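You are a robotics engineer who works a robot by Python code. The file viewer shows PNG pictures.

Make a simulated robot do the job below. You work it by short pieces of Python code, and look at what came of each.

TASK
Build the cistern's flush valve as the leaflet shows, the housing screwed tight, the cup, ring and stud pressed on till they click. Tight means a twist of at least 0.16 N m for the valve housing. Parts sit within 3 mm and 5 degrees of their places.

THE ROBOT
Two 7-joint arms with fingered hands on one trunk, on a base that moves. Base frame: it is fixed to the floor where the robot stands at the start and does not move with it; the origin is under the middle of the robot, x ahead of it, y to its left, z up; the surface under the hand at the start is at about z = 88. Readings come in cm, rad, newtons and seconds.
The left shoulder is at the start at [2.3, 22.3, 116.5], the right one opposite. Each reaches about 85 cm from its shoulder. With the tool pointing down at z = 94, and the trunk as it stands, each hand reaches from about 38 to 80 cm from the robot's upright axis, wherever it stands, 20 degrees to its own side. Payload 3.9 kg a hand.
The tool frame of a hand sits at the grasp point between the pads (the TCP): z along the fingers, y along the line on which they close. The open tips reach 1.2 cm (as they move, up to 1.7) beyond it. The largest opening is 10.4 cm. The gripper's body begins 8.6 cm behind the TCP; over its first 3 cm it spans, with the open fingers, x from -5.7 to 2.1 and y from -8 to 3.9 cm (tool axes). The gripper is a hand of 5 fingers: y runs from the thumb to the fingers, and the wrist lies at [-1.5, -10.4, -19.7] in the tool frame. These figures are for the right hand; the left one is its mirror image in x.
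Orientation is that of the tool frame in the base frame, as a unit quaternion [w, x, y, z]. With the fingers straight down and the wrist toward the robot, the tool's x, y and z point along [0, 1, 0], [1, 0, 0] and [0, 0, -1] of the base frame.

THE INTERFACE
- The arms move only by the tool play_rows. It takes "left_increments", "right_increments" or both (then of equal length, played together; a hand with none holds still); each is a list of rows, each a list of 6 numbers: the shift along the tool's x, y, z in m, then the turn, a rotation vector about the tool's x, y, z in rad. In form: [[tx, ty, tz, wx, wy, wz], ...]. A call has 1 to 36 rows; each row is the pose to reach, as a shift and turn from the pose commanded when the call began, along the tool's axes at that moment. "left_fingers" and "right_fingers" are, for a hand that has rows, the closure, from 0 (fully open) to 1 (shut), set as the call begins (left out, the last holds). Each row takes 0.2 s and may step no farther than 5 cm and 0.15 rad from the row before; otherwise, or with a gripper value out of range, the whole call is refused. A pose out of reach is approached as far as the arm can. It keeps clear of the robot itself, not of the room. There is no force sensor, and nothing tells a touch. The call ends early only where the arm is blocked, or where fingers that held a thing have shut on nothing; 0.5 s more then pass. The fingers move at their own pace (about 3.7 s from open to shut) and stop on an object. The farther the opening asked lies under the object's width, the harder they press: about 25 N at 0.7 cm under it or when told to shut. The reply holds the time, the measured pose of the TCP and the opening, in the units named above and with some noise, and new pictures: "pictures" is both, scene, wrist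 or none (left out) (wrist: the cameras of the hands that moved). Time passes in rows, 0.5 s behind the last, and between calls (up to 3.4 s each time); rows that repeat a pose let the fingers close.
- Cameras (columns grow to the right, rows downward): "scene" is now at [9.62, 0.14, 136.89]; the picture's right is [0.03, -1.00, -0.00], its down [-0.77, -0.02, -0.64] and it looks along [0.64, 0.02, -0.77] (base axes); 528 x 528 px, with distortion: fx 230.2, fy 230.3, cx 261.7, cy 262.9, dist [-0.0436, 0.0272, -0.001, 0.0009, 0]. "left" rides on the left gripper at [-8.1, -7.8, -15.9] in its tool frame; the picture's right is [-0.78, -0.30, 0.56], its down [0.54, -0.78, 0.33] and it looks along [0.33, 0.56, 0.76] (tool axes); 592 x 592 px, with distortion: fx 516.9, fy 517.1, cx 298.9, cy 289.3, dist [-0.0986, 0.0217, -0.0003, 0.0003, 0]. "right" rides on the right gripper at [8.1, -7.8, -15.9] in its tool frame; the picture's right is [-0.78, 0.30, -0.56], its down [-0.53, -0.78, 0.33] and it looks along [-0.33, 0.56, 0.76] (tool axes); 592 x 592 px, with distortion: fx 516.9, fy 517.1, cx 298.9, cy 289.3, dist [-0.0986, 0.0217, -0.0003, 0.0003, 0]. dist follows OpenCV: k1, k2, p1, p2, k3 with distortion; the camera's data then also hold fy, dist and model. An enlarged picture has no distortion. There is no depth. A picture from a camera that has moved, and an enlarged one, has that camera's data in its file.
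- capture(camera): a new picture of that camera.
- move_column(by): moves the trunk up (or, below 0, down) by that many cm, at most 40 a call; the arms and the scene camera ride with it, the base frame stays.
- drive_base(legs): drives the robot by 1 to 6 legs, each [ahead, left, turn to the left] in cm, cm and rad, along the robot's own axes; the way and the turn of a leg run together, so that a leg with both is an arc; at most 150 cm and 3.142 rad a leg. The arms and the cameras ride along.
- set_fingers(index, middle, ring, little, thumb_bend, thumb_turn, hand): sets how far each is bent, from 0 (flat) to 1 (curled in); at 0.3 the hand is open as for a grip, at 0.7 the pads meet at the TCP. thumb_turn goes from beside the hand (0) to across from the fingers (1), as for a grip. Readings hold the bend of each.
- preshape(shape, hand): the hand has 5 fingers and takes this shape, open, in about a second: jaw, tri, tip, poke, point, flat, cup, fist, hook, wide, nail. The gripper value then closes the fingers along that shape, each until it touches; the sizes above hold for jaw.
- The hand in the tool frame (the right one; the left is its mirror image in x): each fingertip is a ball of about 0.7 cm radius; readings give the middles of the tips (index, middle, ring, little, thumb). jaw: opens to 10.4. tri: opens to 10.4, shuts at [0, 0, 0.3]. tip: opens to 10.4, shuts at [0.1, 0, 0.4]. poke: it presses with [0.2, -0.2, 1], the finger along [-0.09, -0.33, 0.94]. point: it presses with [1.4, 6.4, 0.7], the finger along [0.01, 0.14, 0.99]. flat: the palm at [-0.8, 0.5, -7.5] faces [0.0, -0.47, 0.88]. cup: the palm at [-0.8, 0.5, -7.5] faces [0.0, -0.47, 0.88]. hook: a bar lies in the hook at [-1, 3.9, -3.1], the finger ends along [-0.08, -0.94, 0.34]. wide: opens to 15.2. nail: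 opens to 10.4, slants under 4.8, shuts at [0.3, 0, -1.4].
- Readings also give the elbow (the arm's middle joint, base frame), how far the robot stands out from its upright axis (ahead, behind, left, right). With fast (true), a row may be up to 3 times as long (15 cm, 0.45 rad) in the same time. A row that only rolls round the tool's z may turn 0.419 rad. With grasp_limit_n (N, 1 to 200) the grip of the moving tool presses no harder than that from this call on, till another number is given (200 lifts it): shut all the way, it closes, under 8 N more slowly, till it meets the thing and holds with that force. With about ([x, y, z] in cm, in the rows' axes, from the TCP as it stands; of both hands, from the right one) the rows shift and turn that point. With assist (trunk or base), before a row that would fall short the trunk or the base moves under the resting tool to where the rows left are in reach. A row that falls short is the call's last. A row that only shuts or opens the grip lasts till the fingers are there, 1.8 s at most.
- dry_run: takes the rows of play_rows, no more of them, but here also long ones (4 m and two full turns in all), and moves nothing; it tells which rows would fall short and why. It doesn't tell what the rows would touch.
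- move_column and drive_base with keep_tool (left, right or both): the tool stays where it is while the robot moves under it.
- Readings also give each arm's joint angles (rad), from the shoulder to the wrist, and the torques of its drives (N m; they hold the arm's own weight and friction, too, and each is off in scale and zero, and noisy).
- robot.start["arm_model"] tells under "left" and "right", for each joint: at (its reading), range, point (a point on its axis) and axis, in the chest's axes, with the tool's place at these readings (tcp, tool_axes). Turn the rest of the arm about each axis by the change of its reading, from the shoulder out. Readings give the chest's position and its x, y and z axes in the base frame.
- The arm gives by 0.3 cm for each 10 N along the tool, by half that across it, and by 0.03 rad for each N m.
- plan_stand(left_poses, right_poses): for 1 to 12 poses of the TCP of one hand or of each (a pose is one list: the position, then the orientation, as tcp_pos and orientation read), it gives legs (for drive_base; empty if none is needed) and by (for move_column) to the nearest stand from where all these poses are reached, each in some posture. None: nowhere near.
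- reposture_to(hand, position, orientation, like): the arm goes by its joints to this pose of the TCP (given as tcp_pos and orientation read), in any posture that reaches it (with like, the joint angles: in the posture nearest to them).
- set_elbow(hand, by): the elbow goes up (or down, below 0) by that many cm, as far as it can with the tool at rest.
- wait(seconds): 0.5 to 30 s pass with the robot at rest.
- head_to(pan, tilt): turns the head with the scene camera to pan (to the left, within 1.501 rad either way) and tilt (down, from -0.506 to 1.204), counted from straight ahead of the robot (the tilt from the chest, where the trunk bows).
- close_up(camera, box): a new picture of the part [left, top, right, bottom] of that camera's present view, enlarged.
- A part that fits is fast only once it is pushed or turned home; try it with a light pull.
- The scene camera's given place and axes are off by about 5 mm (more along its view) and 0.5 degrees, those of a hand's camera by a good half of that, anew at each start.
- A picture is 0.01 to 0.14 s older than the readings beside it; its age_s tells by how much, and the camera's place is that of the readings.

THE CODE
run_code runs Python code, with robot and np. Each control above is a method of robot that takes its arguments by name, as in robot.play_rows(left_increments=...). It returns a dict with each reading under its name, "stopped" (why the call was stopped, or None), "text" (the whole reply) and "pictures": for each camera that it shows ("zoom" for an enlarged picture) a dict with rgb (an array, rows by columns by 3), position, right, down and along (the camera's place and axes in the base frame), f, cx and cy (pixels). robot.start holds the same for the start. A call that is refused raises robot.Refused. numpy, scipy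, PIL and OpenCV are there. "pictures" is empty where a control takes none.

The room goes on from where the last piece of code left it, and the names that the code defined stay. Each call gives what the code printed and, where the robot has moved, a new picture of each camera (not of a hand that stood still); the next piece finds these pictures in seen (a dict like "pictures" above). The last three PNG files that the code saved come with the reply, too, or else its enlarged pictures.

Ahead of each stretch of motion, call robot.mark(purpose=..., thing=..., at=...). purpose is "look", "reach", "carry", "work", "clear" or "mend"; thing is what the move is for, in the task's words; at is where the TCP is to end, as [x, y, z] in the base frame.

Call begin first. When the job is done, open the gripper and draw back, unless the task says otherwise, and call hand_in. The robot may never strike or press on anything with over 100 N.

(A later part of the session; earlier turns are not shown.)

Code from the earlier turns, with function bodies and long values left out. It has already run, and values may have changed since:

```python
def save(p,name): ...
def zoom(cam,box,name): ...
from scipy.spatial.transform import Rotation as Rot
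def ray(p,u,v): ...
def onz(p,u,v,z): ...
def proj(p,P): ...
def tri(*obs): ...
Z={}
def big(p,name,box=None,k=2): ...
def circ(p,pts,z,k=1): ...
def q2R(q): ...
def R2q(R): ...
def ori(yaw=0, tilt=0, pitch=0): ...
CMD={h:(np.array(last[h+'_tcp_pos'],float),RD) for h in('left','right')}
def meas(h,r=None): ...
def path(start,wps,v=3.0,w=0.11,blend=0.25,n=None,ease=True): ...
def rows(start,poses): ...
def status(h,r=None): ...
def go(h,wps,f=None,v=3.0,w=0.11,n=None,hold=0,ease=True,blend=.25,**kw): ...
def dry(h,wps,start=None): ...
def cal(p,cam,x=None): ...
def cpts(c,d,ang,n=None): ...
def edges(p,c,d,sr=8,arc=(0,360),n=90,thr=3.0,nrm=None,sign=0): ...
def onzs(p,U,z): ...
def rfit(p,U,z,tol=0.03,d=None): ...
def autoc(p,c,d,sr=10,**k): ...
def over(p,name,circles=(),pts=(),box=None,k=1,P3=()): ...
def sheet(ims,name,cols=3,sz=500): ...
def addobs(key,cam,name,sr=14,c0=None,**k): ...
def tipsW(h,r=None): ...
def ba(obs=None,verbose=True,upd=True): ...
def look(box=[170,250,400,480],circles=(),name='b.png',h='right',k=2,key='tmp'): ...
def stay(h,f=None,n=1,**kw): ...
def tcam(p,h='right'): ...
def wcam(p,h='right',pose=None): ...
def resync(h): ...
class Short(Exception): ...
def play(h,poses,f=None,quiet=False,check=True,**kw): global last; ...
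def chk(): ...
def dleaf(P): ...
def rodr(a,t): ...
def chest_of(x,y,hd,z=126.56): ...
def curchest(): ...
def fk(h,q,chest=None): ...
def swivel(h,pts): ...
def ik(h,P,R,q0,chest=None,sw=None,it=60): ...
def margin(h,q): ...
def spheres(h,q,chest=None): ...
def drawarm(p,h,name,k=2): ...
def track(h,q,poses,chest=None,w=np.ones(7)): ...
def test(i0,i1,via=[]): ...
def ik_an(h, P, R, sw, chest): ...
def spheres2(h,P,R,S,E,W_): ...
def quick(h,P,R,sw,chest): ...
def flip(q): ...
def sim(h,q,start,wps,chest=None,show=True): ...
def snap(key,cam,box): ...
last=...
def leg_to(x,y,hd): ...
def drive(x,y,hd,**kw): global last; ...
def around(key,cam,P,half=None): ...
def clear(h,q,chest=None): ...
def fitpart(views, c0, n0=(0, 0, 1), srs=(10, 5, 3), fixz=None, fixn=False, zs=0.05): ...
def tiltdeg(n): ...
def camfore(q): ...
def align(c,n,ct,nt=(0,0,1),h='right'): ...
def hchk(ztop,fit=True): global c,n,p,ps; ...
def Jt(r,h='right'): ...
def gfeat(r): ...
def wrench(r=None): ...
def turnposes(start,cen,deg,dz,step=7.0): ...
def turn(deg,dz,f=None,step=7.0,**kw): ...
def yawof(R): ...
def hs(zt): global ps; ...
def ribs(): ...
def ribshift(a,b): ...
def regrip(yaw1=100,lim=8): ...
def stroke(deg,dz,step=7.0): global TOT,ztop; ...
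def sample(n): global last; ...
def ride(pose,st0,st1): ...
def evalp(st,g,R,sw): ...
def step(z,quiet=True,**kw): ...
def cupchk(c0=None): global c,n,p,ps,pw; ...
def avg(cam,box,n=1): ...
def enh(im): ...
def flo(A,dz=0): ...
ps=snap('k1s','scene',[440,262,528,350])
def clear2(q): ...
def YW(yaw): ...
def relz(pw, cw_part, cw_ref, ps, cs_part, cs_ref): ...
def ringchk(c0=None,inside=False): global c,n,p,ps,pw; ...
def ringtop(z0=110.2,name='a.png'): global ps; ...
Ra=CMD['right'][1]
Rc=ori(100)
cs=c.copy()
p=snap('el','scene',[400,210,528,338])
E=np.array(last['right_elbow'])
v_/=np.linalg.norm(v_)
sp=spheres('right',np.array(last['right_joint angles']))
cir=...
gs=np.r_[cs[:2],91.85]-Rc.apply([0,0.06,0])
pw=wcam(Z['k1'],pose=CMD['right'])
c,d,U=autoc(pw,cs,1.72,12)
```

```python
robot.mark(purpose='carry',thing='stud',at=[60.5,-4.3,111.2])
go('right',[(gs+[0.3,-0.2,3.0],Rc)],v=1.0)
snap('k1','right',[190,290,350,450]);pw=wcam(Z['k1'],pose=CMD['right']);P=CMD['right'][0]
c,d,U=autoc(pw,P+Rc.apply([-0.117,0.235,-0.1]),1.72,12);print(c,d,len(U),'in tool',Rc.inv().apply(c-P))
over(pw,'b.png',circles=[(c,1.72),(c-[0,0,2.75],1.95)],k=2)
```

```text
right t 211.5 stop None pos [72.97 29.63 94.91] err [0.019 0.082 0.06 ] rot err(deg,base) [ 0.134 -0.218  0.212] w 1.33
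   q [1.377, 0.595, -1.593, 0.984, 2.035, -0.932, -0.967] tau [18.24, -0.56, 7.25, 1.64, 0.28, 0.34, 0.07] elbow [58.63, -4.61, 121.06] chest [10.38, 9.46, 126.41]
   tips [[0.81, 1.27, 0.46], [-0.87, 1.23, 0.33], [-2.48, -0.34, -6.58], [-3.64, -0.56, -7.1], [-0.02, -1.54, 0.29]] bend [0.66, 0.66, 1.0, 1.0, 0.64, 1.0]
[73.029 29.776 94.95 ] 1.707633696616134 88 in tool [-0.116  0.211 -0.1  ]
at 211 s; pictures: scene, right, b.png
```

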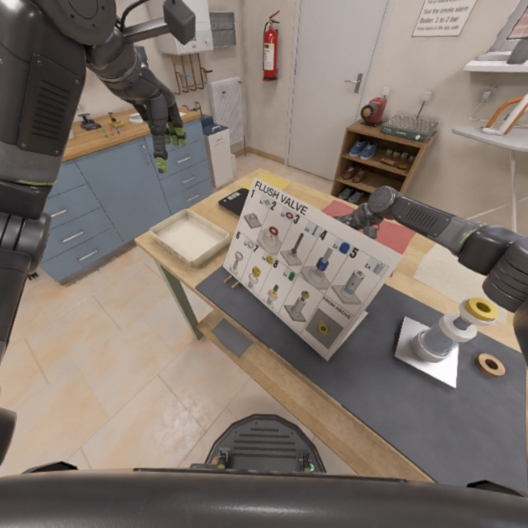

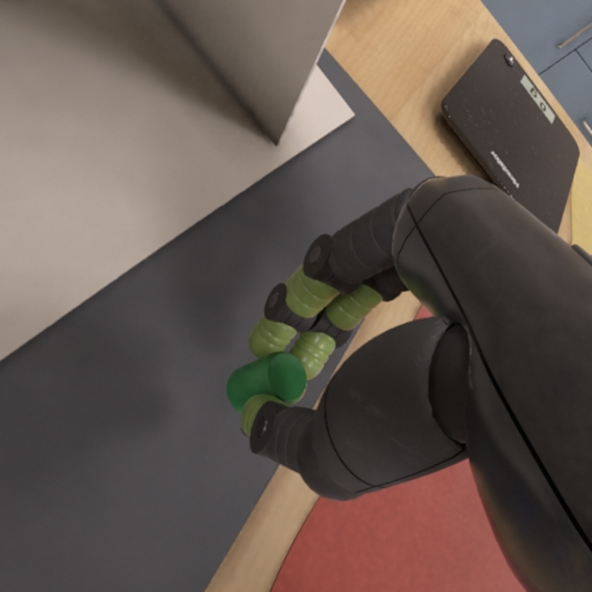

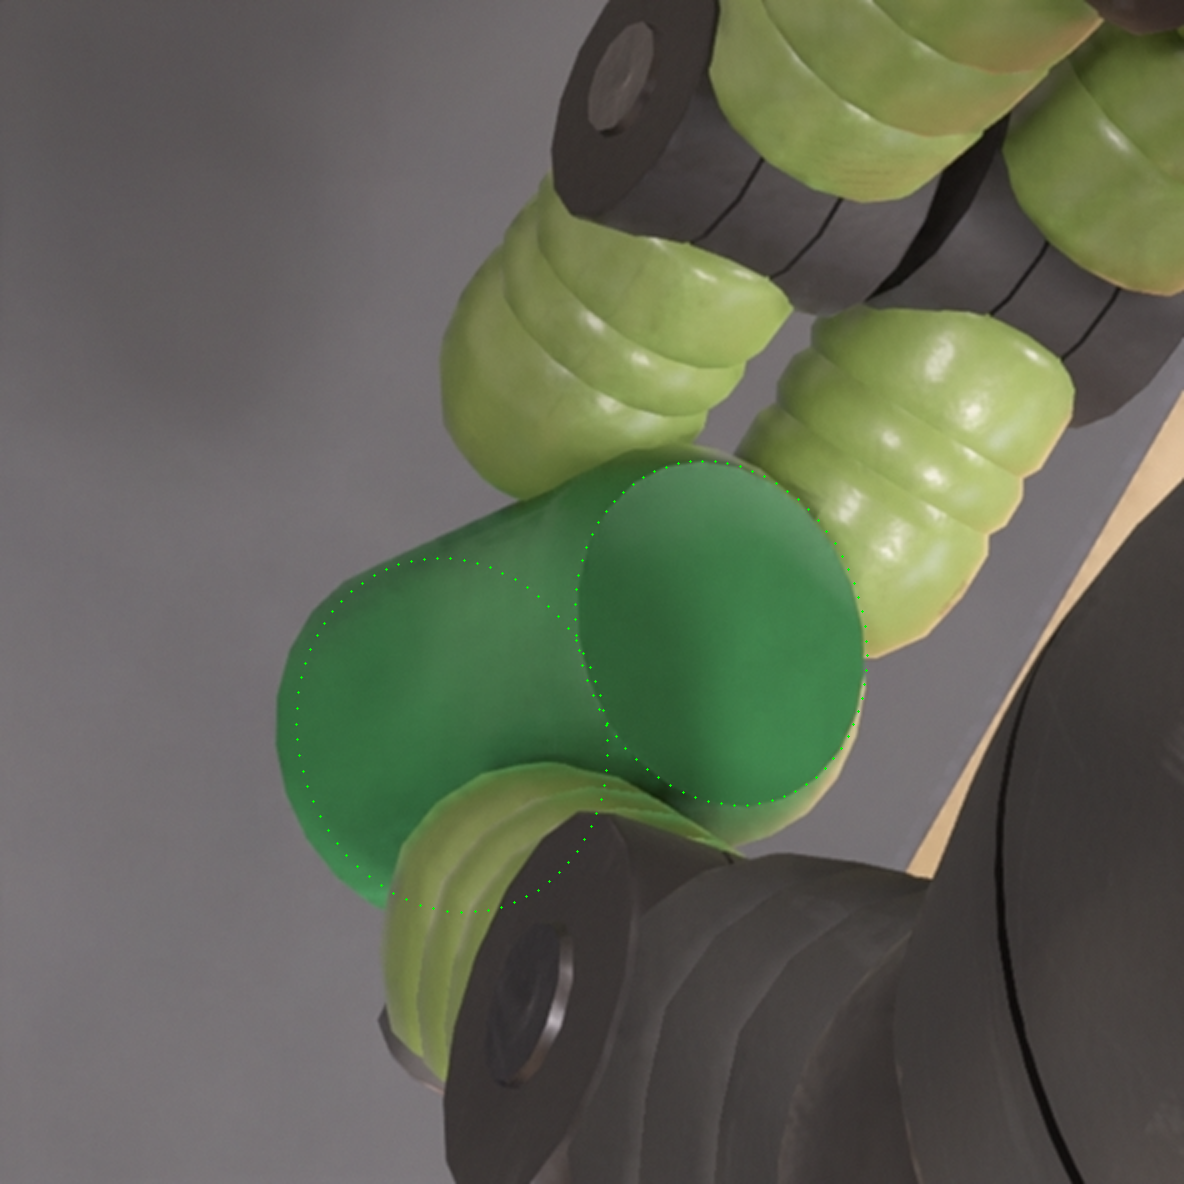

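```python
def nearang(p,c): v=p['position']-c;return np.degrees(np.arctan2(v[1],v[0]))
def SWv(p,c,lo=-85,hi=35):
    a=nearang(p,c);return [(0,1.71,{'k':.4}),(-2.78,1.95,{'arc':(a+lo,a+hi)})]
c,n=fitpart([(pw,SWv(pw,c))],c,fixz=c[2],srs=(14,6,3));print(c,tiltdeg(n),Rc.inv().apply(c-P),Rc.inv().apply(n))
a=nearang(pw,c)
over(pw,'b.png',circles=[(c,1.71,n),(c-2.78*n,1.95,n),(c-.12*n,1.95,n)],P3=cpts(c-2.78*n,1.95,np.array([a-85,a+35]),n),k=2)
sin_=Rc.inv().apply(c-P);snn=Rc.inv().apply(n)
Rh=Ra;Ph=np.array([60.55,-4.2,113.5])
nb=Rh.apply(snn);dR=Rot.from_rotvec(np.cross(nb,[0,0,1]));Rh=dR*Rh
Ph=np.array([60.55,-4.18,110.02+0.7+2.85])-Rh.apply(sin_);print(Ph,np.degrees(dR.as_rotvec()))
wps=[(gs+[1.8,-1,9],Rc),((73.5,15,114),ori(90)),(Ph+[0,0,2.5],Rh),(Ph,Rh)]
q=sim('right',last['right_joint angles'],CMD['right'],wps)
pp=path(CMD['right'],wps,v=2.4,blend=.35)
print([np.round(a_[0],1).tolist() for a_ in pp[-9:]])
```

```text
[72.992 29.715 95.045] [1.719 1.759] [-0.069  0.157 -0.195] [-0.035  0.025 -0.999]
[ 60.45   -4.311 113.369] [ 0.867 -2.299  0.   ]
   [ 74.451  28.748 100.85 ] q [ 1.47  0.61 -1.58  0.97  2.05 -1.04 -0.95] sw 1 err 0.0 minclear (4.2, 'cam') margin (0.81, 5)
   [ 73.5  15.  114. ] q [ 1.73  1.06 -1.58  1.41  2.   -1.18 -0.65] sw -3 err 0.0 minclear (5.8, 'cam') margin (0.82, 5)
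   [ 60.45   -4.311 115.869] q [ 1.87  1.83 -1.5   2.12  1.92 -1.28 -0.39] sw -15 err 0.0 minclear (6.3, 'fing') margin (0.4, 4)
   [ 60.45   -4.311 113.369] q [ 1.84  1.85 -1.56  2.14  1.89 -1.21 -0.42] sw -12 err 0.0 minclear (9.7, 'fing') margin (0.37, 4)
[[66.1, 4.0, 115.1], [64.7, 2.0, 115.3], [63.4, 0.1, 115.4], [62.1, -1.8, 115.6], [61.0, -3.5, 115.8], [60.5, -4.3, 115.3], [60.5, -4.3, 114.2], [60.5, -4.3, 113.6], [60.5, -4.3, 113.4]]
at 211 s; pictures: b.png
```

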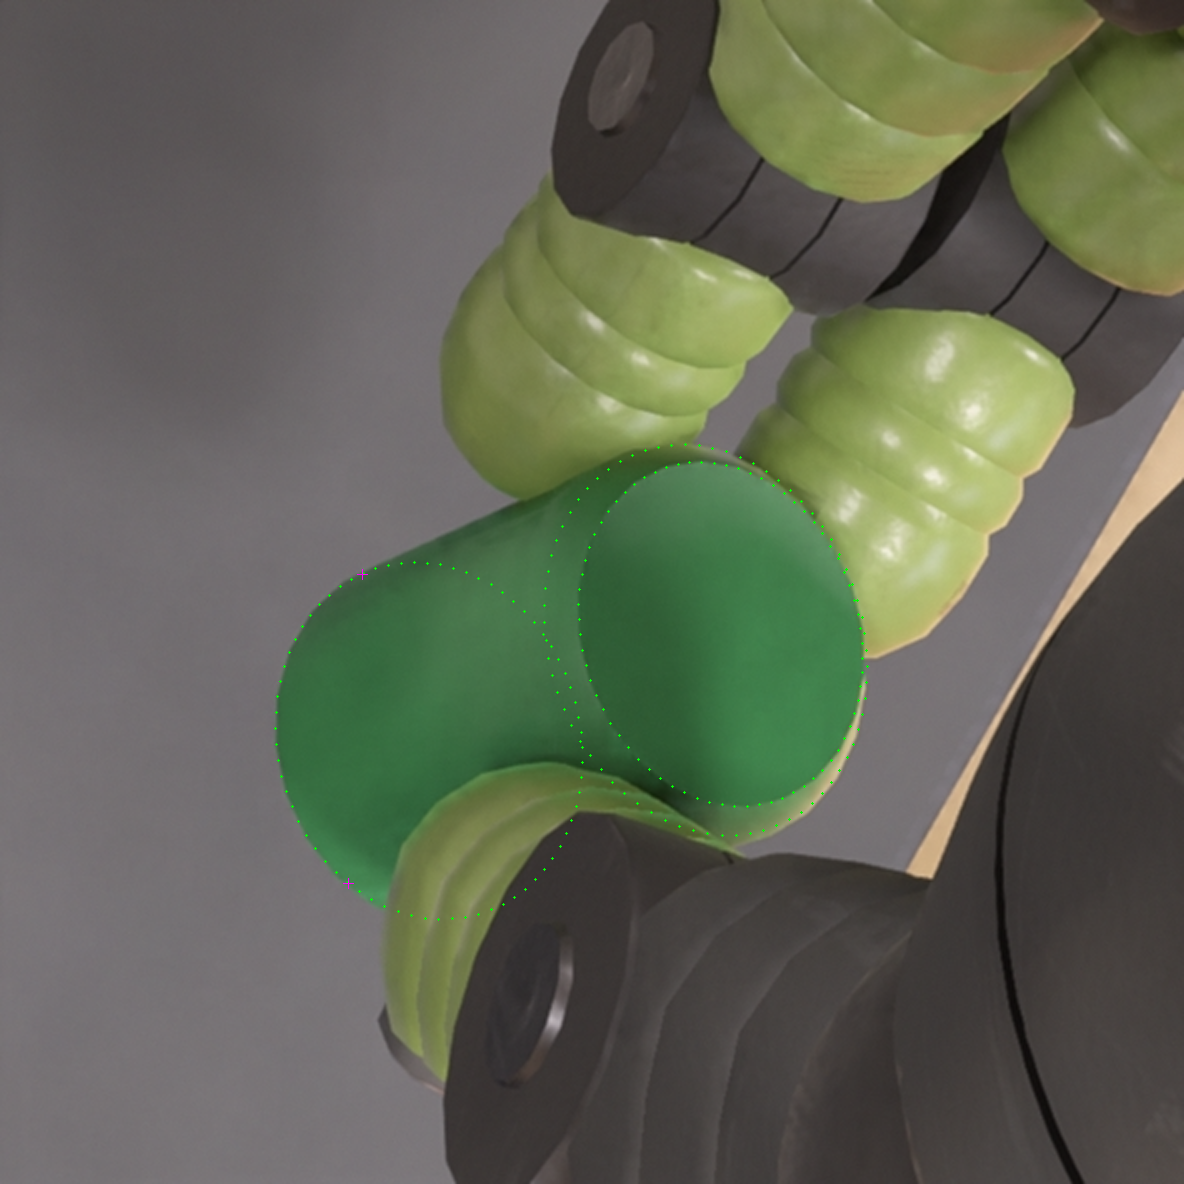

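```python
go('right',wps,v=2.4,blend=.35)
def studviews():
    global pw,ps
    snap('k1','right',[150,290,330,470]);pw=wcam(Z['k1'],pose=CMD['right']);ps=snap('k1s','scene',[440,255,528,343])
studviews()
P,R=CMD['right'];c=P+R.apply(sin_);n=R.apply(snn)
c,n=fitpart([(pw,SWv(pw,c))],c,n,fixz=c[2],srs=(10,5,3));print(c,tiltdeg(n),R.inv().apply(c-P))
cr,_=fitpart([(pw,[(0,4.39,{'arc':(100,260)})])],[60.55,-4.2,110.02],fixn=True,fixz=110.02,zs=.005,srs=(16,6,3));print('ring',cr)
over(pw,'b.png',circles=[(c,1.71,n),(c-2.78*n,1.95,n),(cr,4.39),(cr,2.26)],k=2)
crs,_=fitpart([(ps,[(0,4.39,{'arc':(90,300)})])],[60.57,-4.24,110.02],fixn=True,fixz=110.02,zs=.005,srs=(8,5,3));print('ring scene',crs)
g=crs+c-cr
over(ps,'a.png',circles=[(g,1.71,n),(g-2.78*n,1.95,n),(crs,4.39),(crs,2.26)],k=2)
```

```text
right t 217.9 stop None pos [ 60.38  -4.32 113.36] err [-0.07  -0.009 -0.009] rot err(deg,base) [-0.009  0.102  0.409] w 1.17
   q [1.888, 1.845, -1.588, 2.138, 1.888, -1.227, -0.419] tau [2.79, -5.35, 7.51, 1.15, 0.02, 0.78, 0.12] elbow [39.22, -36.93, 124.32] chest [10.32, 9.19, 126.38]
   tips [[0.81, 1.27, 0.46], [-0.89, 1.19, 0.46], [-2.48, -0.34, -6.58], [-3.64, -0.56, -7.1], [0.05, -1.51, 0.28]] bend [0.66, 0.66, 1.0, 1.0, 0.64, 1.0]
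[ 60.51   -4.195 113.587] [-1.22   0.225] [-0.035  0.133 -0.214]
ring [ 60.504  -4.044 110.02 ]
ring scene [ 60.586  -4.248 110.02 ]
at 218 s; pictures: scene, right, b.png, a.png
```

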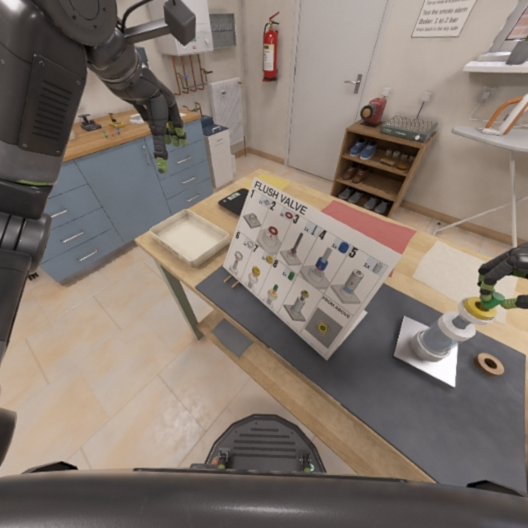

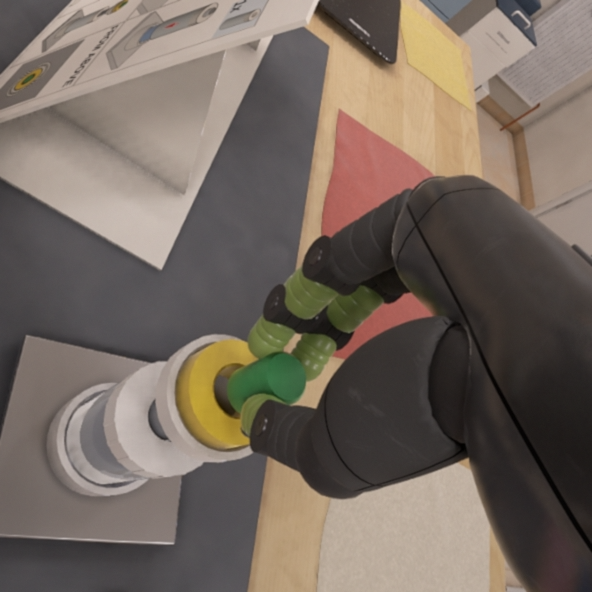

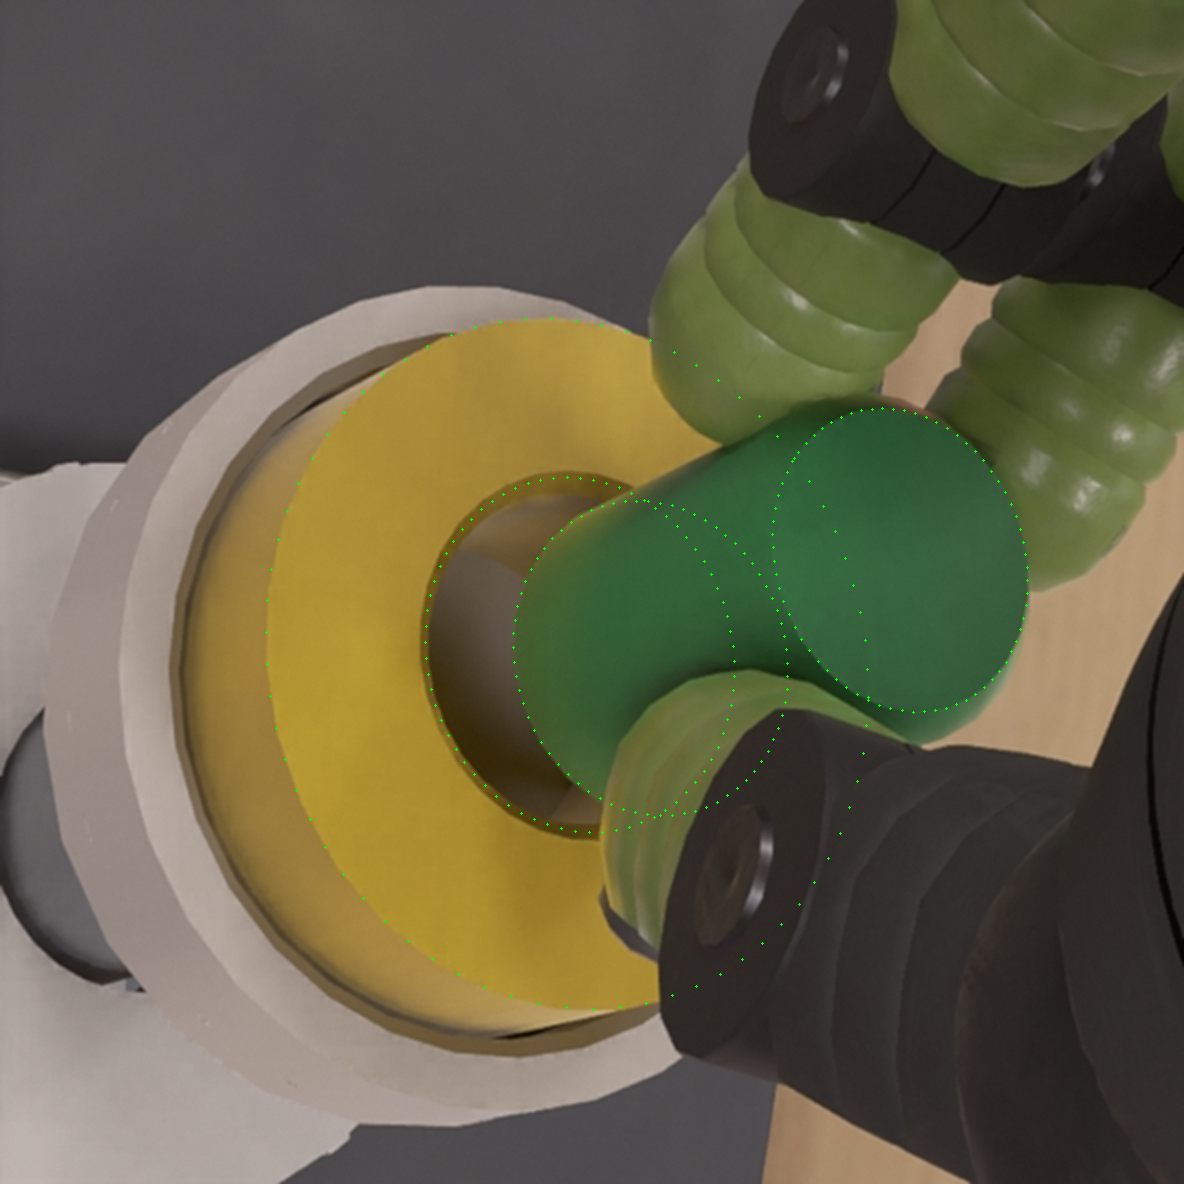

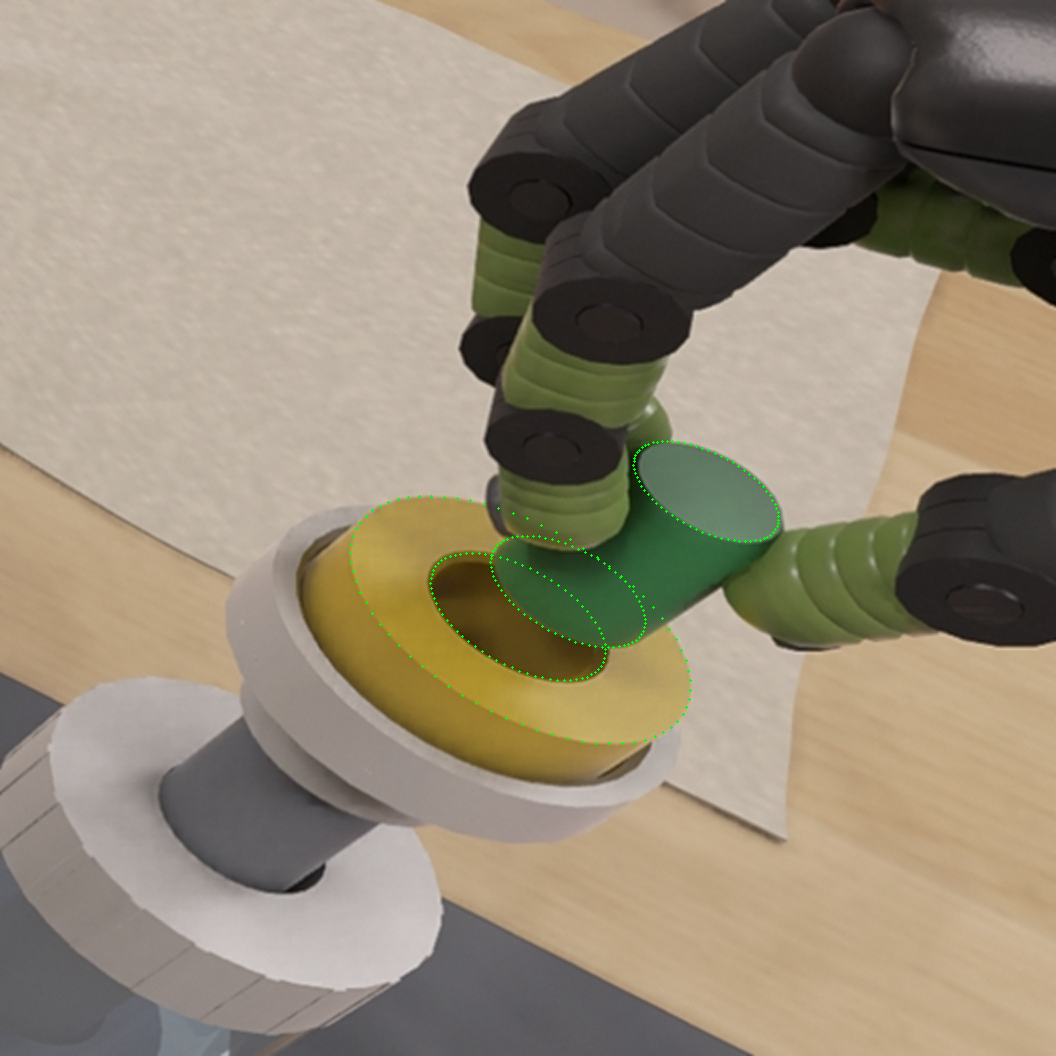

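```python
def studchk(inside=False,ring_arc=(100,260)):
    global c,n,cr,crs,sin_,snn
    studviews();P,R=CMD['right'];c=P+R.apply(sin_);n=R.apply(snn)
    sv=SWv(pw,c)
    c,n=fitpart([(pw,sv[:1] if inside else sv)],c,n,fixz=c[2],zs=.01,srs=(10,5,3),fixn=inside)
    cr,_=fitpart([(pw,[(0,4.39,{'arc':ring_arc})])],[60.5,-4.1,110.02],fixn=True,fixz=110.02,zs=.005,srs=(16,6,3))
    crs,_=fitpart([(ps,[(0,4.39,{'arc':(110,240)})])],[60.55,-4.27,110.02],fixn=True,fixz=110.02,zs=.005,srs=(8,5,3))
    g=crs+c-cr;sv=SWv(ps,g,-70,70);sv[0][2]['k']=1
    c2,n2=fitpart([(ps,sv[:1] if inside else sv)],g,n,fixz=g[2],zs=.005,srs=(6,4,3),fixn=inside)
    a,b=relz(pw,c,cr,ps,c2,crs);a2,b2=relz(pw,c-2.85*n,cr,ps,c2-2.85*n2,crs)
    print('top',a,b,'bottom',a2,b2,'tilt',tiltdeg(n),tiltdeg(n2),'in hand',R.inv().apply(c-P),'ring',cr,crs)
    over(pw,'b.png',circles=[(c,1.71,n),(c-2.78*n,1.95,n),(cr,4.39)],k=2);over(ps,'a.png',circles=[(c2,1.71,n2),(c2-2.78*n2,1.95,n2),(crs,4.39)],k=2)
    return (a+b)/2,(a2+b2)/2
top,bot=studchk()
```

```text
top [-0.01  -0.161  3.602] [-0.028 -0.175  3.602] bottom [ 0.043 -0.176  0.761] [ 0.048 -0.172  0.761] tilt [-1.154  0.241] [-1.601 -0.03 ] in hand [-0.044  0.141 -0.197] ring [ 60.504  -4.044 110.02 ] [ 60.584  -4.253 110.02 ]
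at 218 s; pictures: b.png, a.png
```

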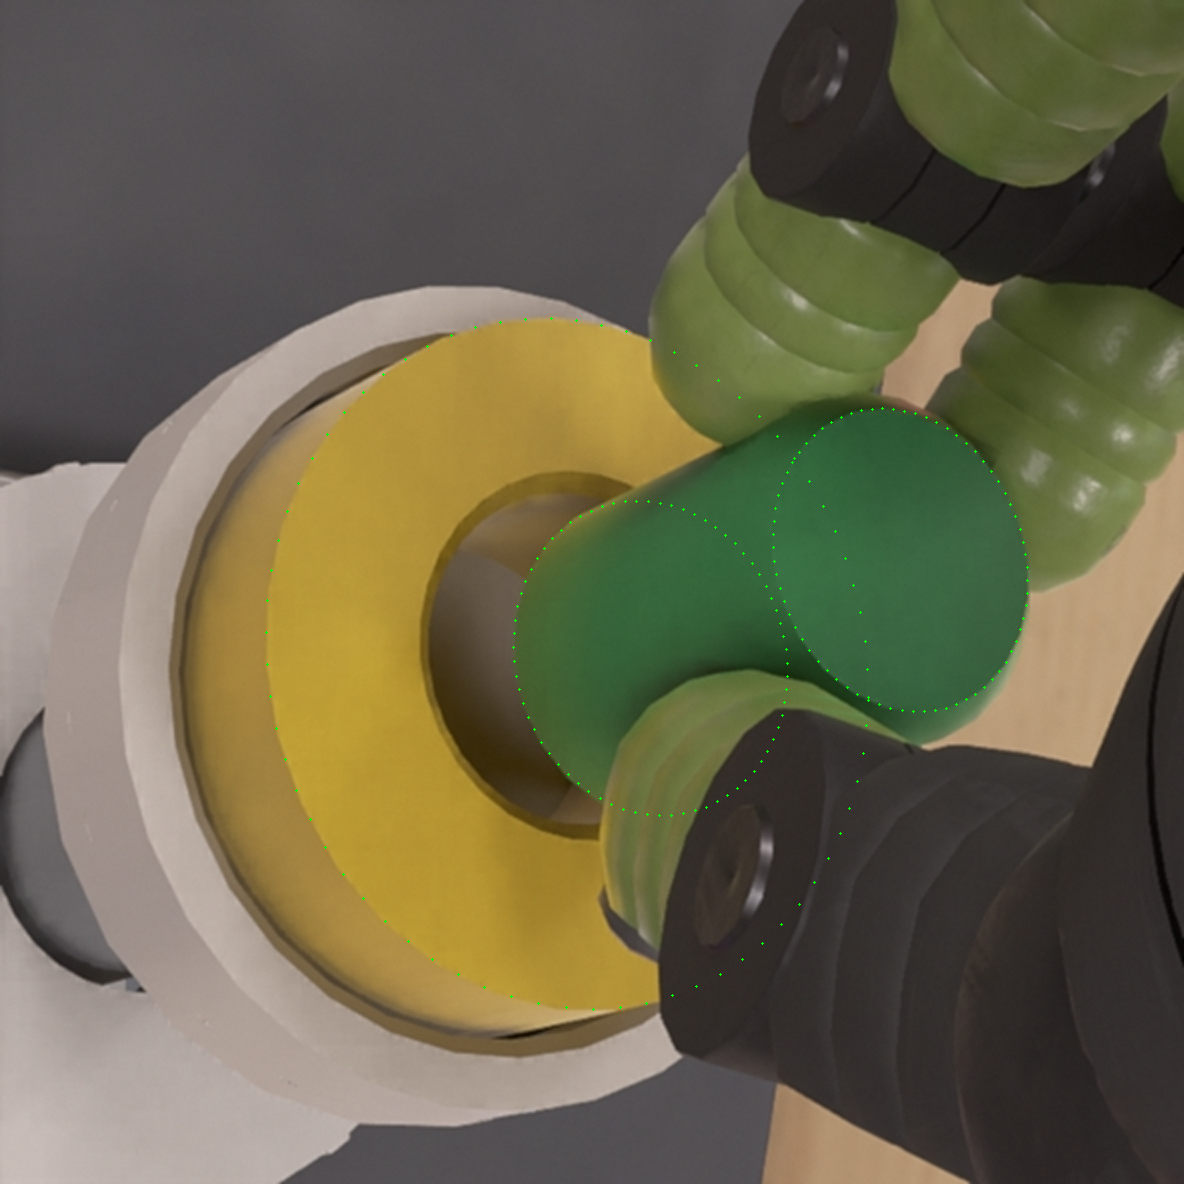

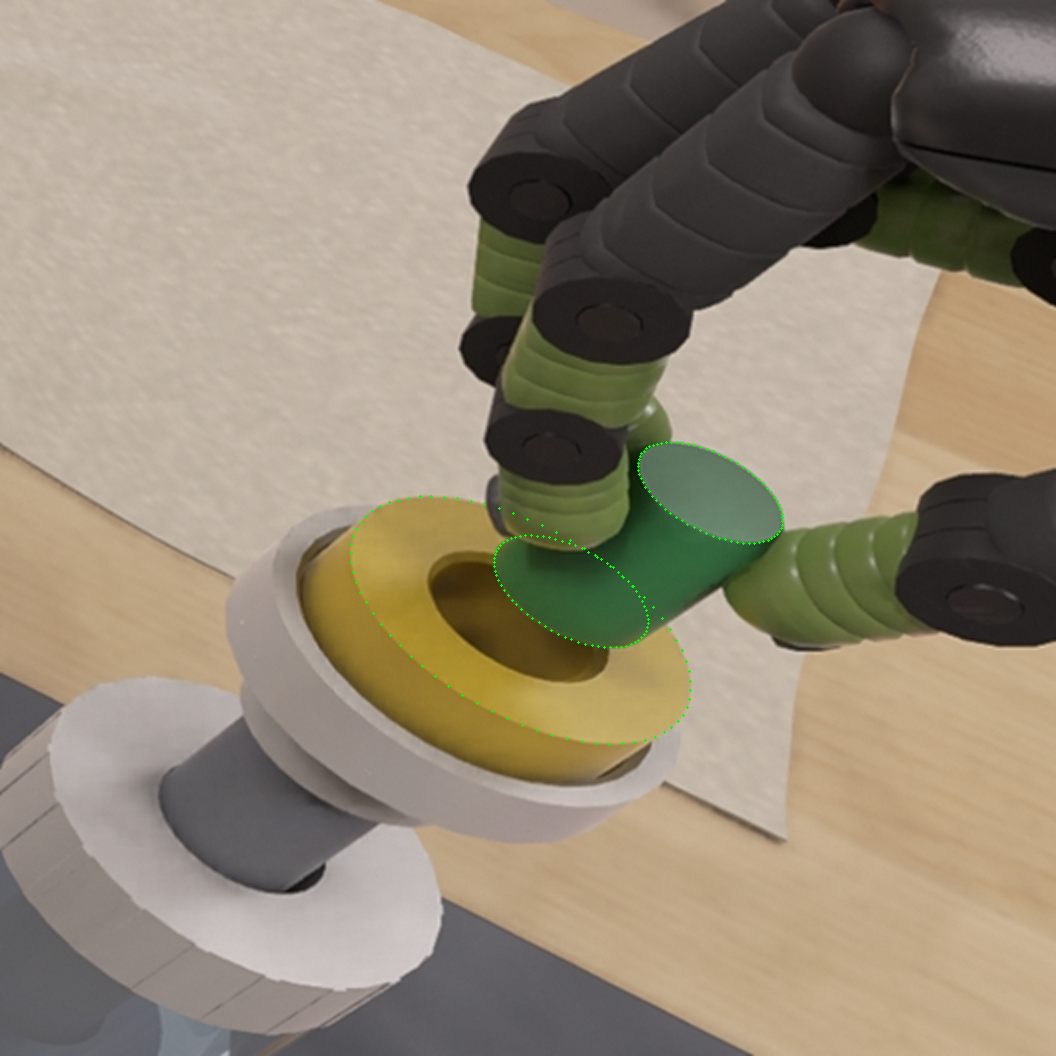

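```python
P,R=CMD['right'];sin_=R.inv().apply(c-P);snn=R.inv().apply(n)
P1,R1=align(c,n,c-np.r_[top[:2],0.5])
xy=P1[:2].copy()
play('right',[(P1+[0,0,.25],R1),(P1,R1),(P1-[0,0,.15],R1)],quiet=True)
print(wrench()[:3],CMD['right'][0])
top,bot=studchk()
```

```text
[0.612 0.545 1.233] [ 60.465  -4.142 112.72 ]
top [ 0.036 -0.004  2.935] [ 0.015 -0.021  2.935] bottom [ 0.026 -0.013  0.099] [ 0.041 -0.002  0.099] tilt [0.06  0.075] [-0.761 -0.264] in hand [-0.044  0.141 -0.198] ring [ 60.487  -4.027 110.02 ] [ 60.579  -4.247 110.02 ]
at 219 s; pictures: scene, right, b.png, a.png
```

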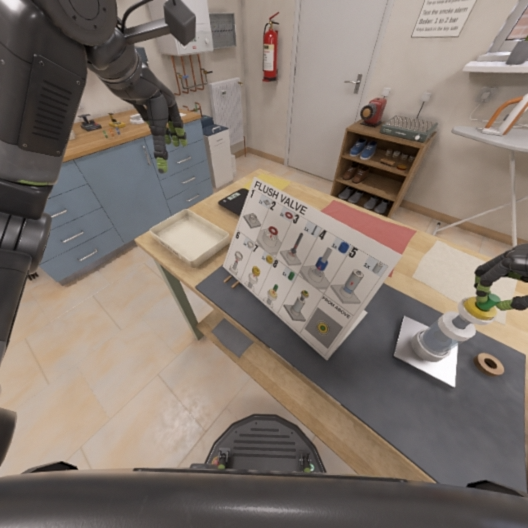

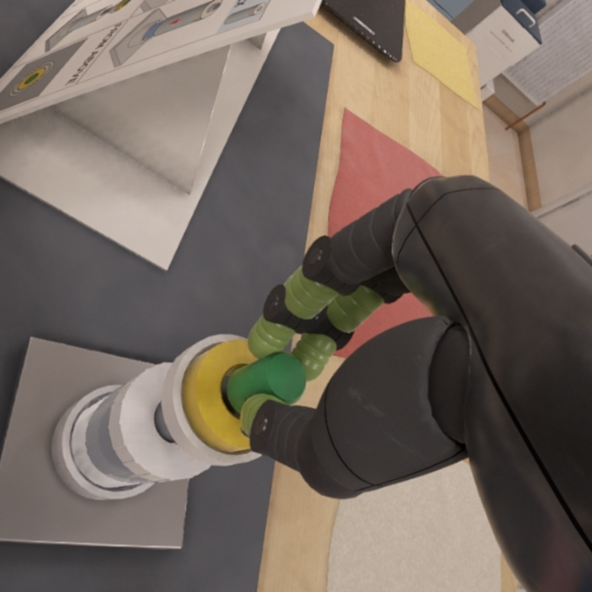

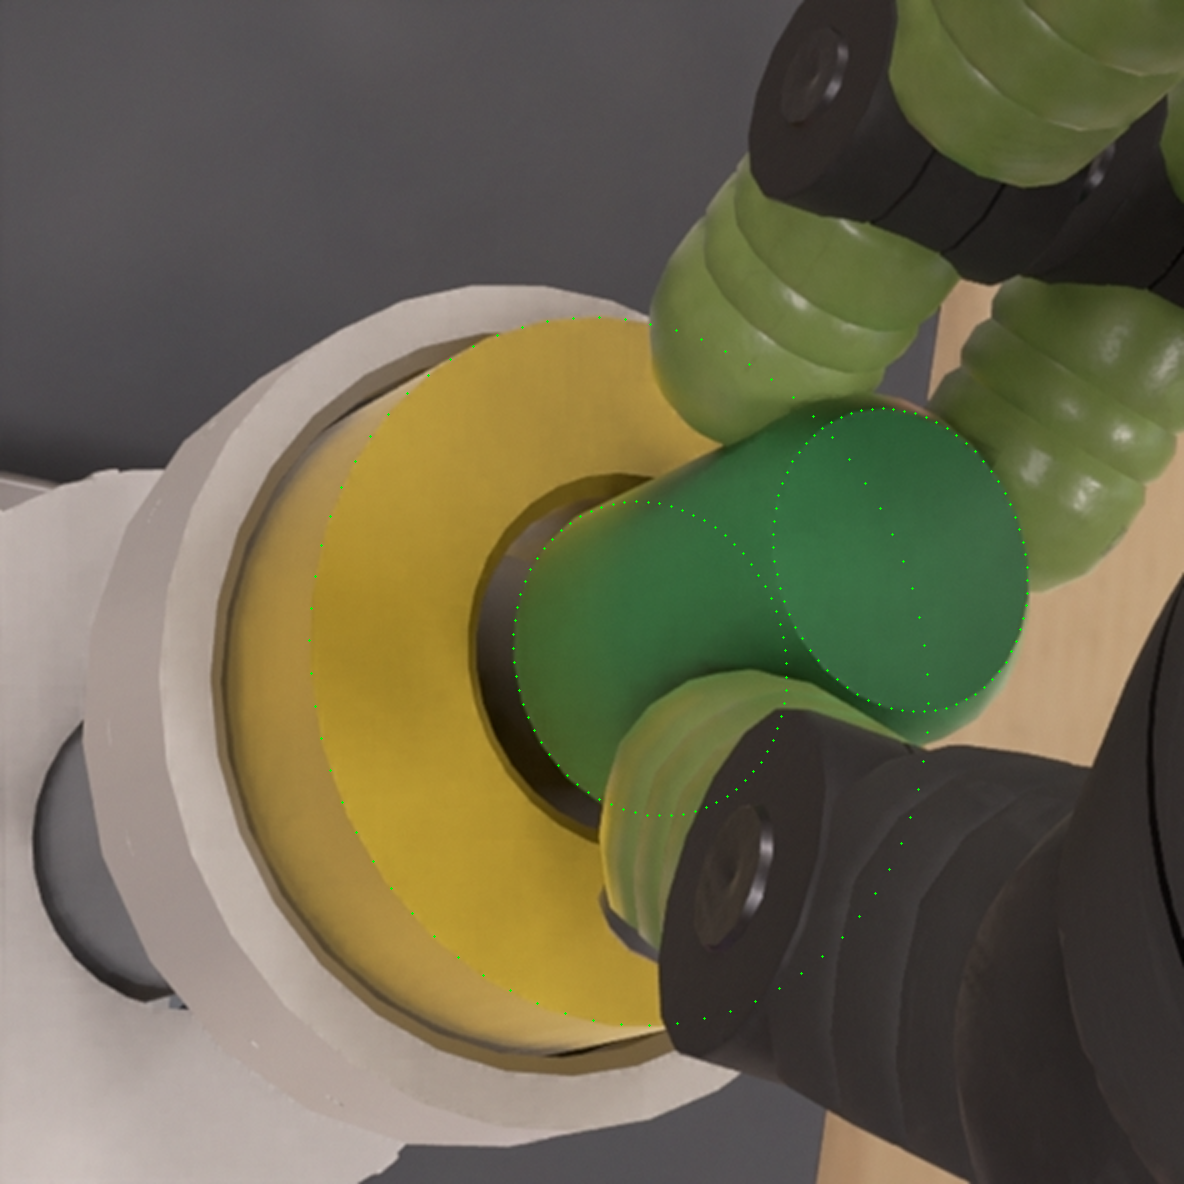

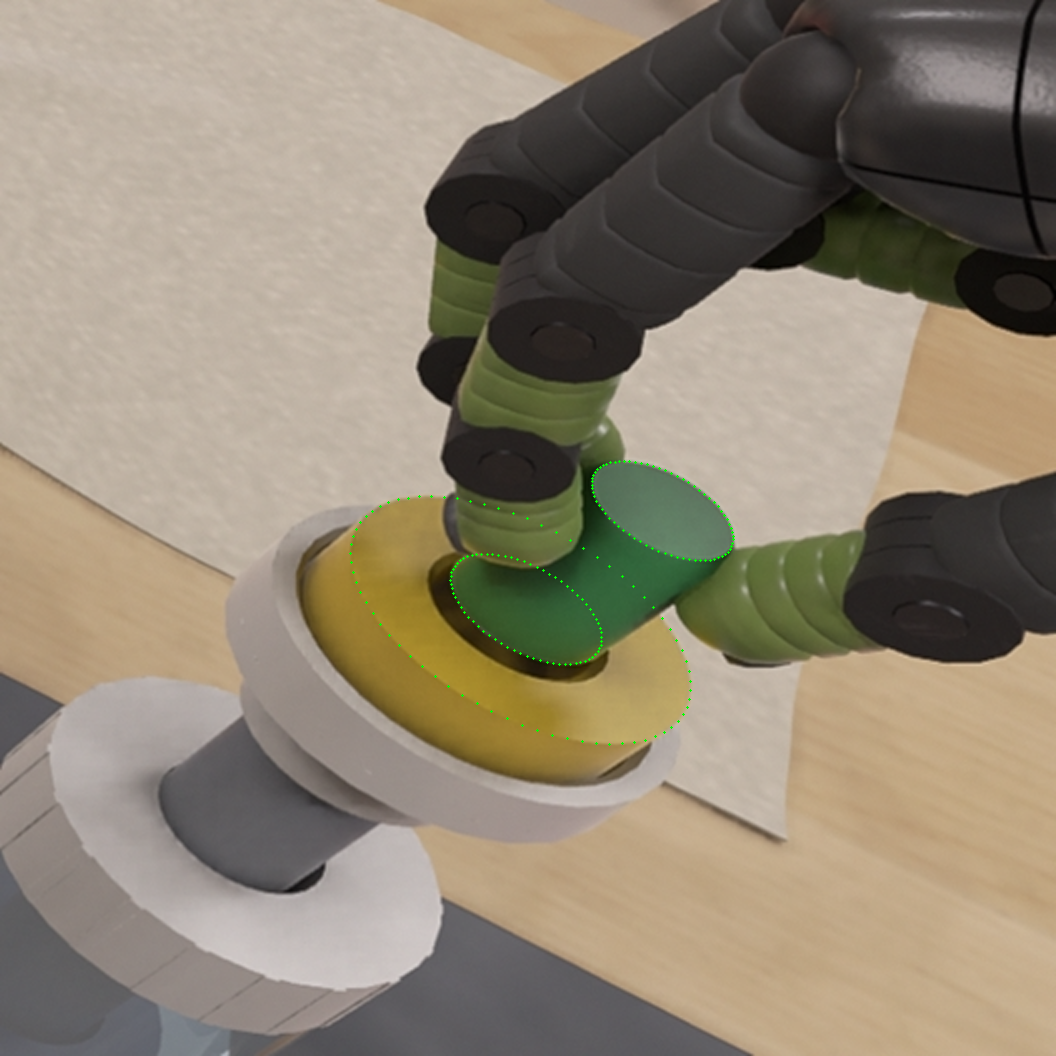

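```python
xy=xy-np.array([0.03,-0.0])
w=step(112.1)
if w[2]<4: w=step(111.28)
top,bot=studchk(inside=True,ring_arc=(130,230))
```

```text
cmd 112.1 pos [ 60.53  -4.21 112.19] F [0.1 0.  1. ] w 1.17 tips [[0.81, 1.27, 0.46], [-0.89, 1.19, 0.46], [0.05, -1.51, 0.28]]
cmd 111.28 pos [ 60.36  -4.19 111.29] F [-0.2 -0.1  0.7] w 1.17 tips [[0.81, 1.27, 0.46], [-0.89, 1.19, 0.46], [0.05, -1.51, 0.28]]
top [-0.026  0.014  1.517] [-0.041  0.004  1.517] bottom [-0.031  0.014 -1.316] [-0.032  0.013 -1.316] tilt [-0.093 -0.1  ] [-0.434 -0.047] in hand [-0.044  0.143 -0.197] ring [ 60.504  -4.053 110.02 ] [ 60.588  -4.237 110.02 ]
at 220 s; pictures: scene, right, b.png, a.png
```

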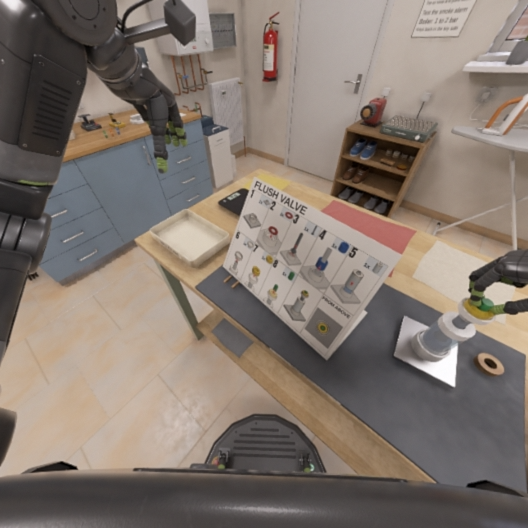

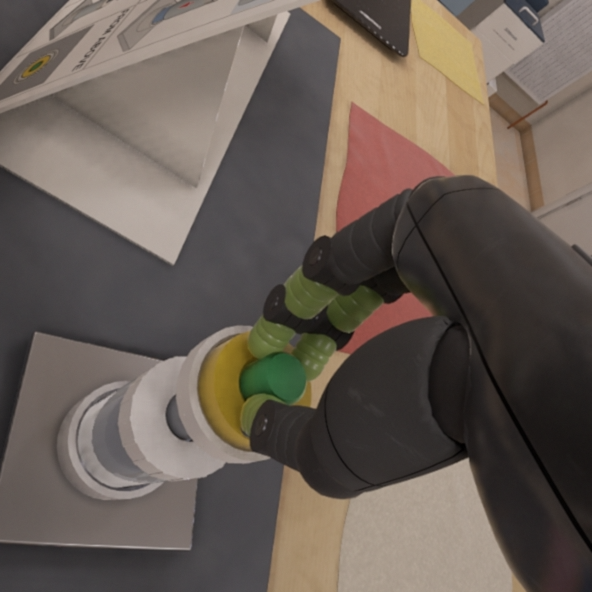

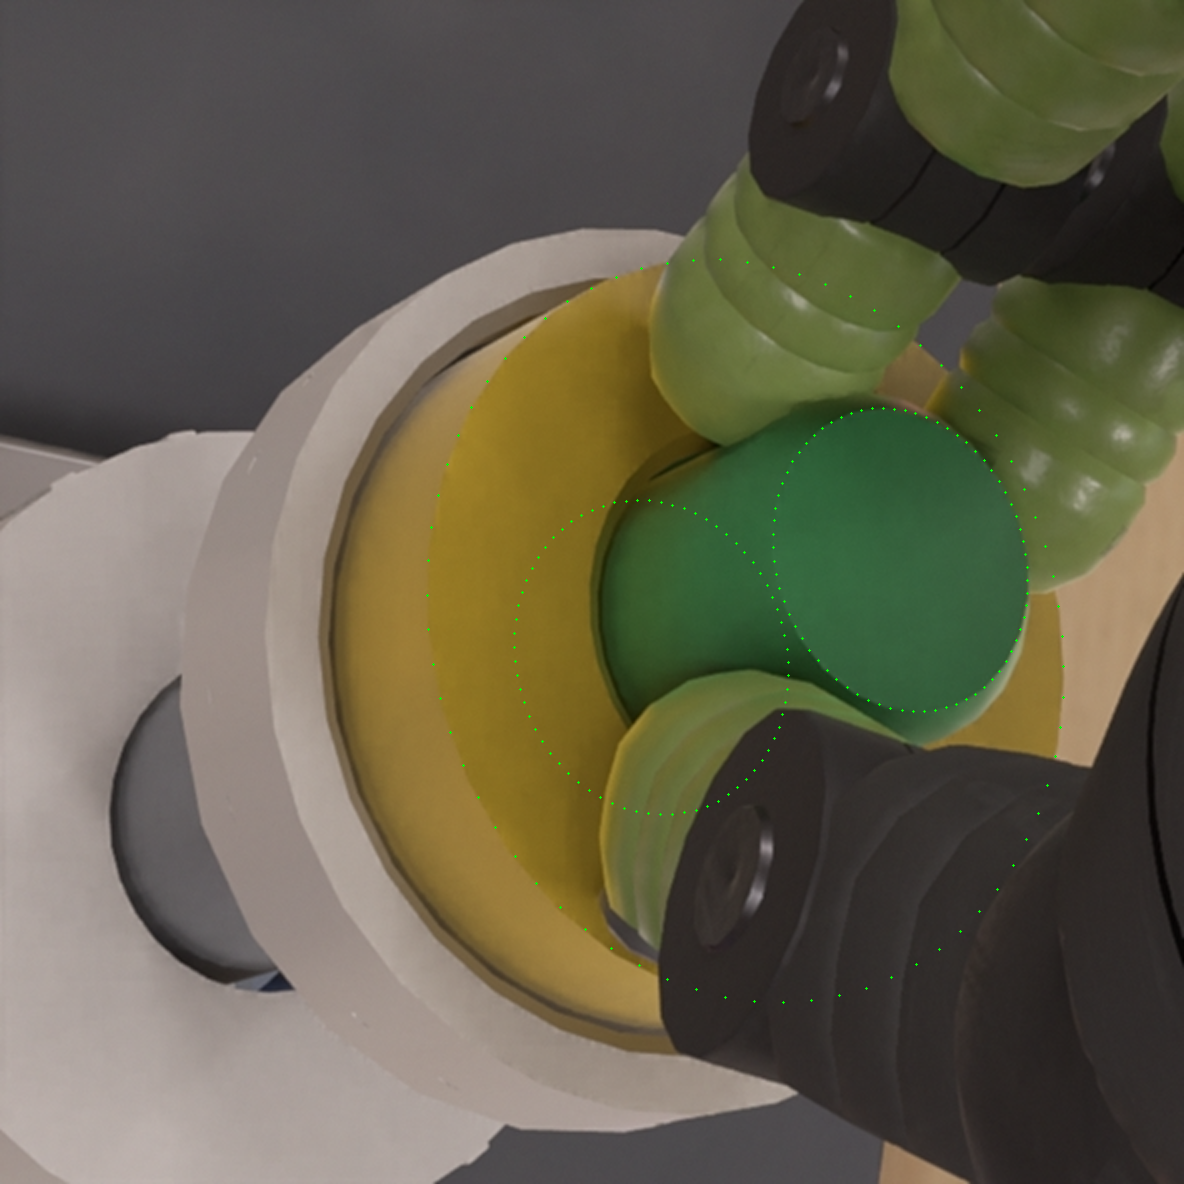

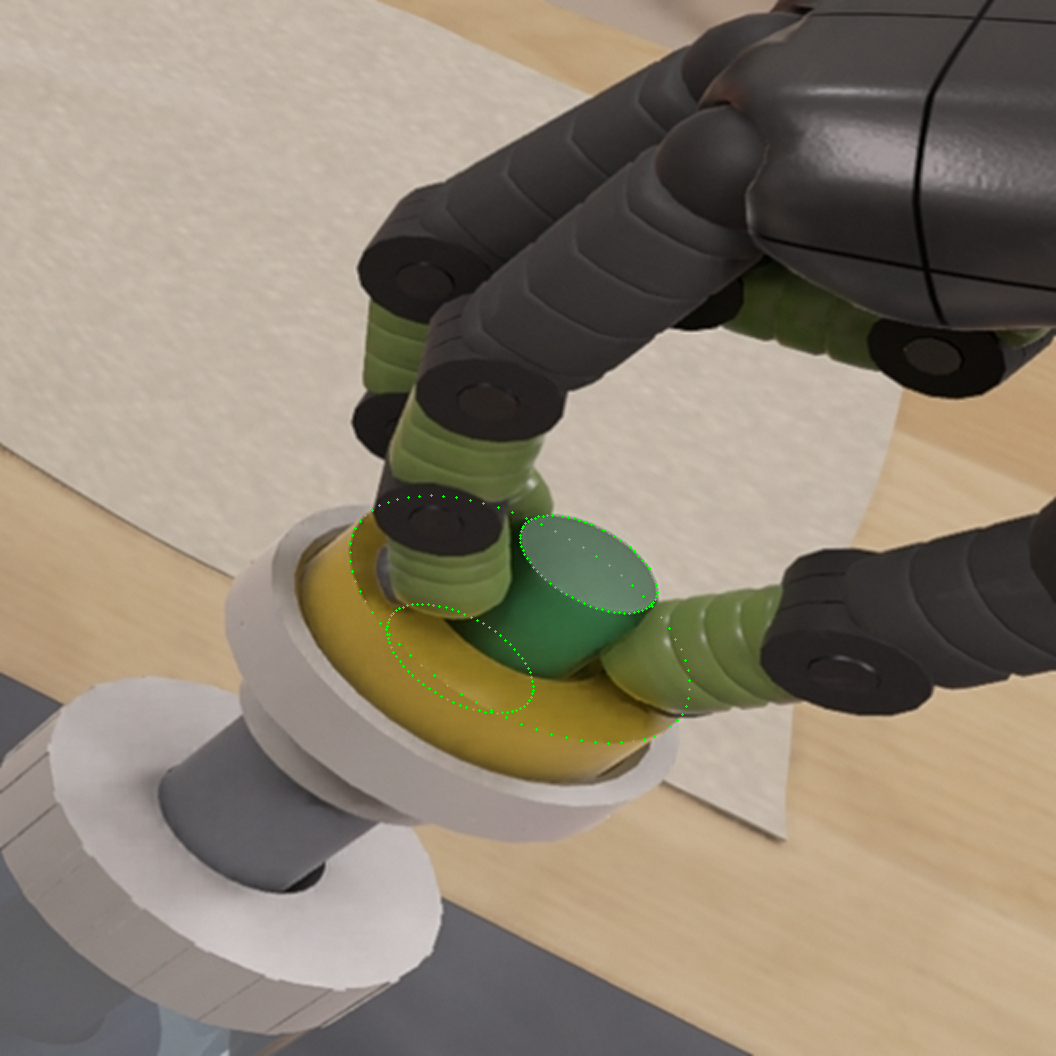

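```python
robot.mark(purpose='work',thing='stud (press on till it clicks)',at=[float(xy[0]),float(xy[1]),112.2])
R1=CMD['right'][1];P0=CMD['right'][0].copy()
xy=np.array([60.49,-4.07])-Ra.apply([0,0.2,0])[:2]
pp=[(P0,R1)]*2+path((P0,R1),[(np.r_[xy,113.0],Ra)],n=3)
play('right',pp,f=0.77)
def studtop(z0=111.2,name='a.png',wrist=True):
    global ps,pw
    studviews()
    crs,_=fitpart([(ps,[(0,4.39,{'arc':(100,270)})])],[60.55,-4.27,110.02],fixn=True,fixz=110.02,zs=.005,srs=(8,5,3));best=None
    for z in np.arange(110.7,111.7,.1):
        c2,n2=fitpart([(ps,[(0,1.71,{})])],np.r_[crs[:2],z],fixz=z,zs=.005,fixn=True,srs=(4,3,2));sc=len(edges(ps,c2,1.71,1.2,thr=3))
        if best is None or sc>best[0]:best=(sc,c2)
    sc,c2=best;o=ps['position'];dv=(c2-o)[:2];X=o+(c2-o)*(((crs-o)[:2]@dv)/(dv@dv));print('ring',crs,'stud above ring',X-crs,sc)
    over(ps,name,circles=[(X,1.71),(crs,4.39)],k=2)
    if wrist:
        cr,_=fitpart([(pw,[(0,4.39,{'arc':(100,260)})])],[60.5,-4.1,110.02],fixn=True,fixz=110.02,zs=.005,srs=(16,6,3))
        g=cr+X-crs;c,n=fitpart([(pw,[(0,1.71,{})])],g,fixz=g[2],zs=.005,fixn=True,srs=(6,4,2));print(relz(pw,c,cr,ps,c2,crs))
        over(pw,'b.png',circles=[(c,1.71),(cr,4.39)],k=2)
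    return X-crs
hh=studtop()
```

```text
right t 222.8 stop None pos [ 60.43  -4.35 112.96] err [-0.008 -0.087 -0.04 ] rot err(deg,base) [ 0.212 -0.144  0.409] w 2.4
   q [1.864, 1.822, -1.581, 2.115, 1.902, -1.241, -0.41] tau [3.37, -5.04, 7.51, 0.7, 0.01, 0.73, 0.07] elbow [39.99, -36.49, 124.73] chest [10.32, 9.19, 126.38]
   tips [[0.75, 1.91, 0.44], [-0.88, 1.94, 0.38], [-2.51, -0.73, -5.57], [-3.6, -0.87, -6.12], [0.04, -2.01, 0.3]] bend [0.6, 0.61, 0.95, 0.96, 0.6, 1.0]
ring [ 60.577  -4.243 110.02 ] stud above ring [0.01  0.021 1.242] 90
(array([0.039, 0.004, 1.214]), array([0.042, 0.006, 1.214]))
at 223 s; pictures: scene, right, a.png, b.png
```

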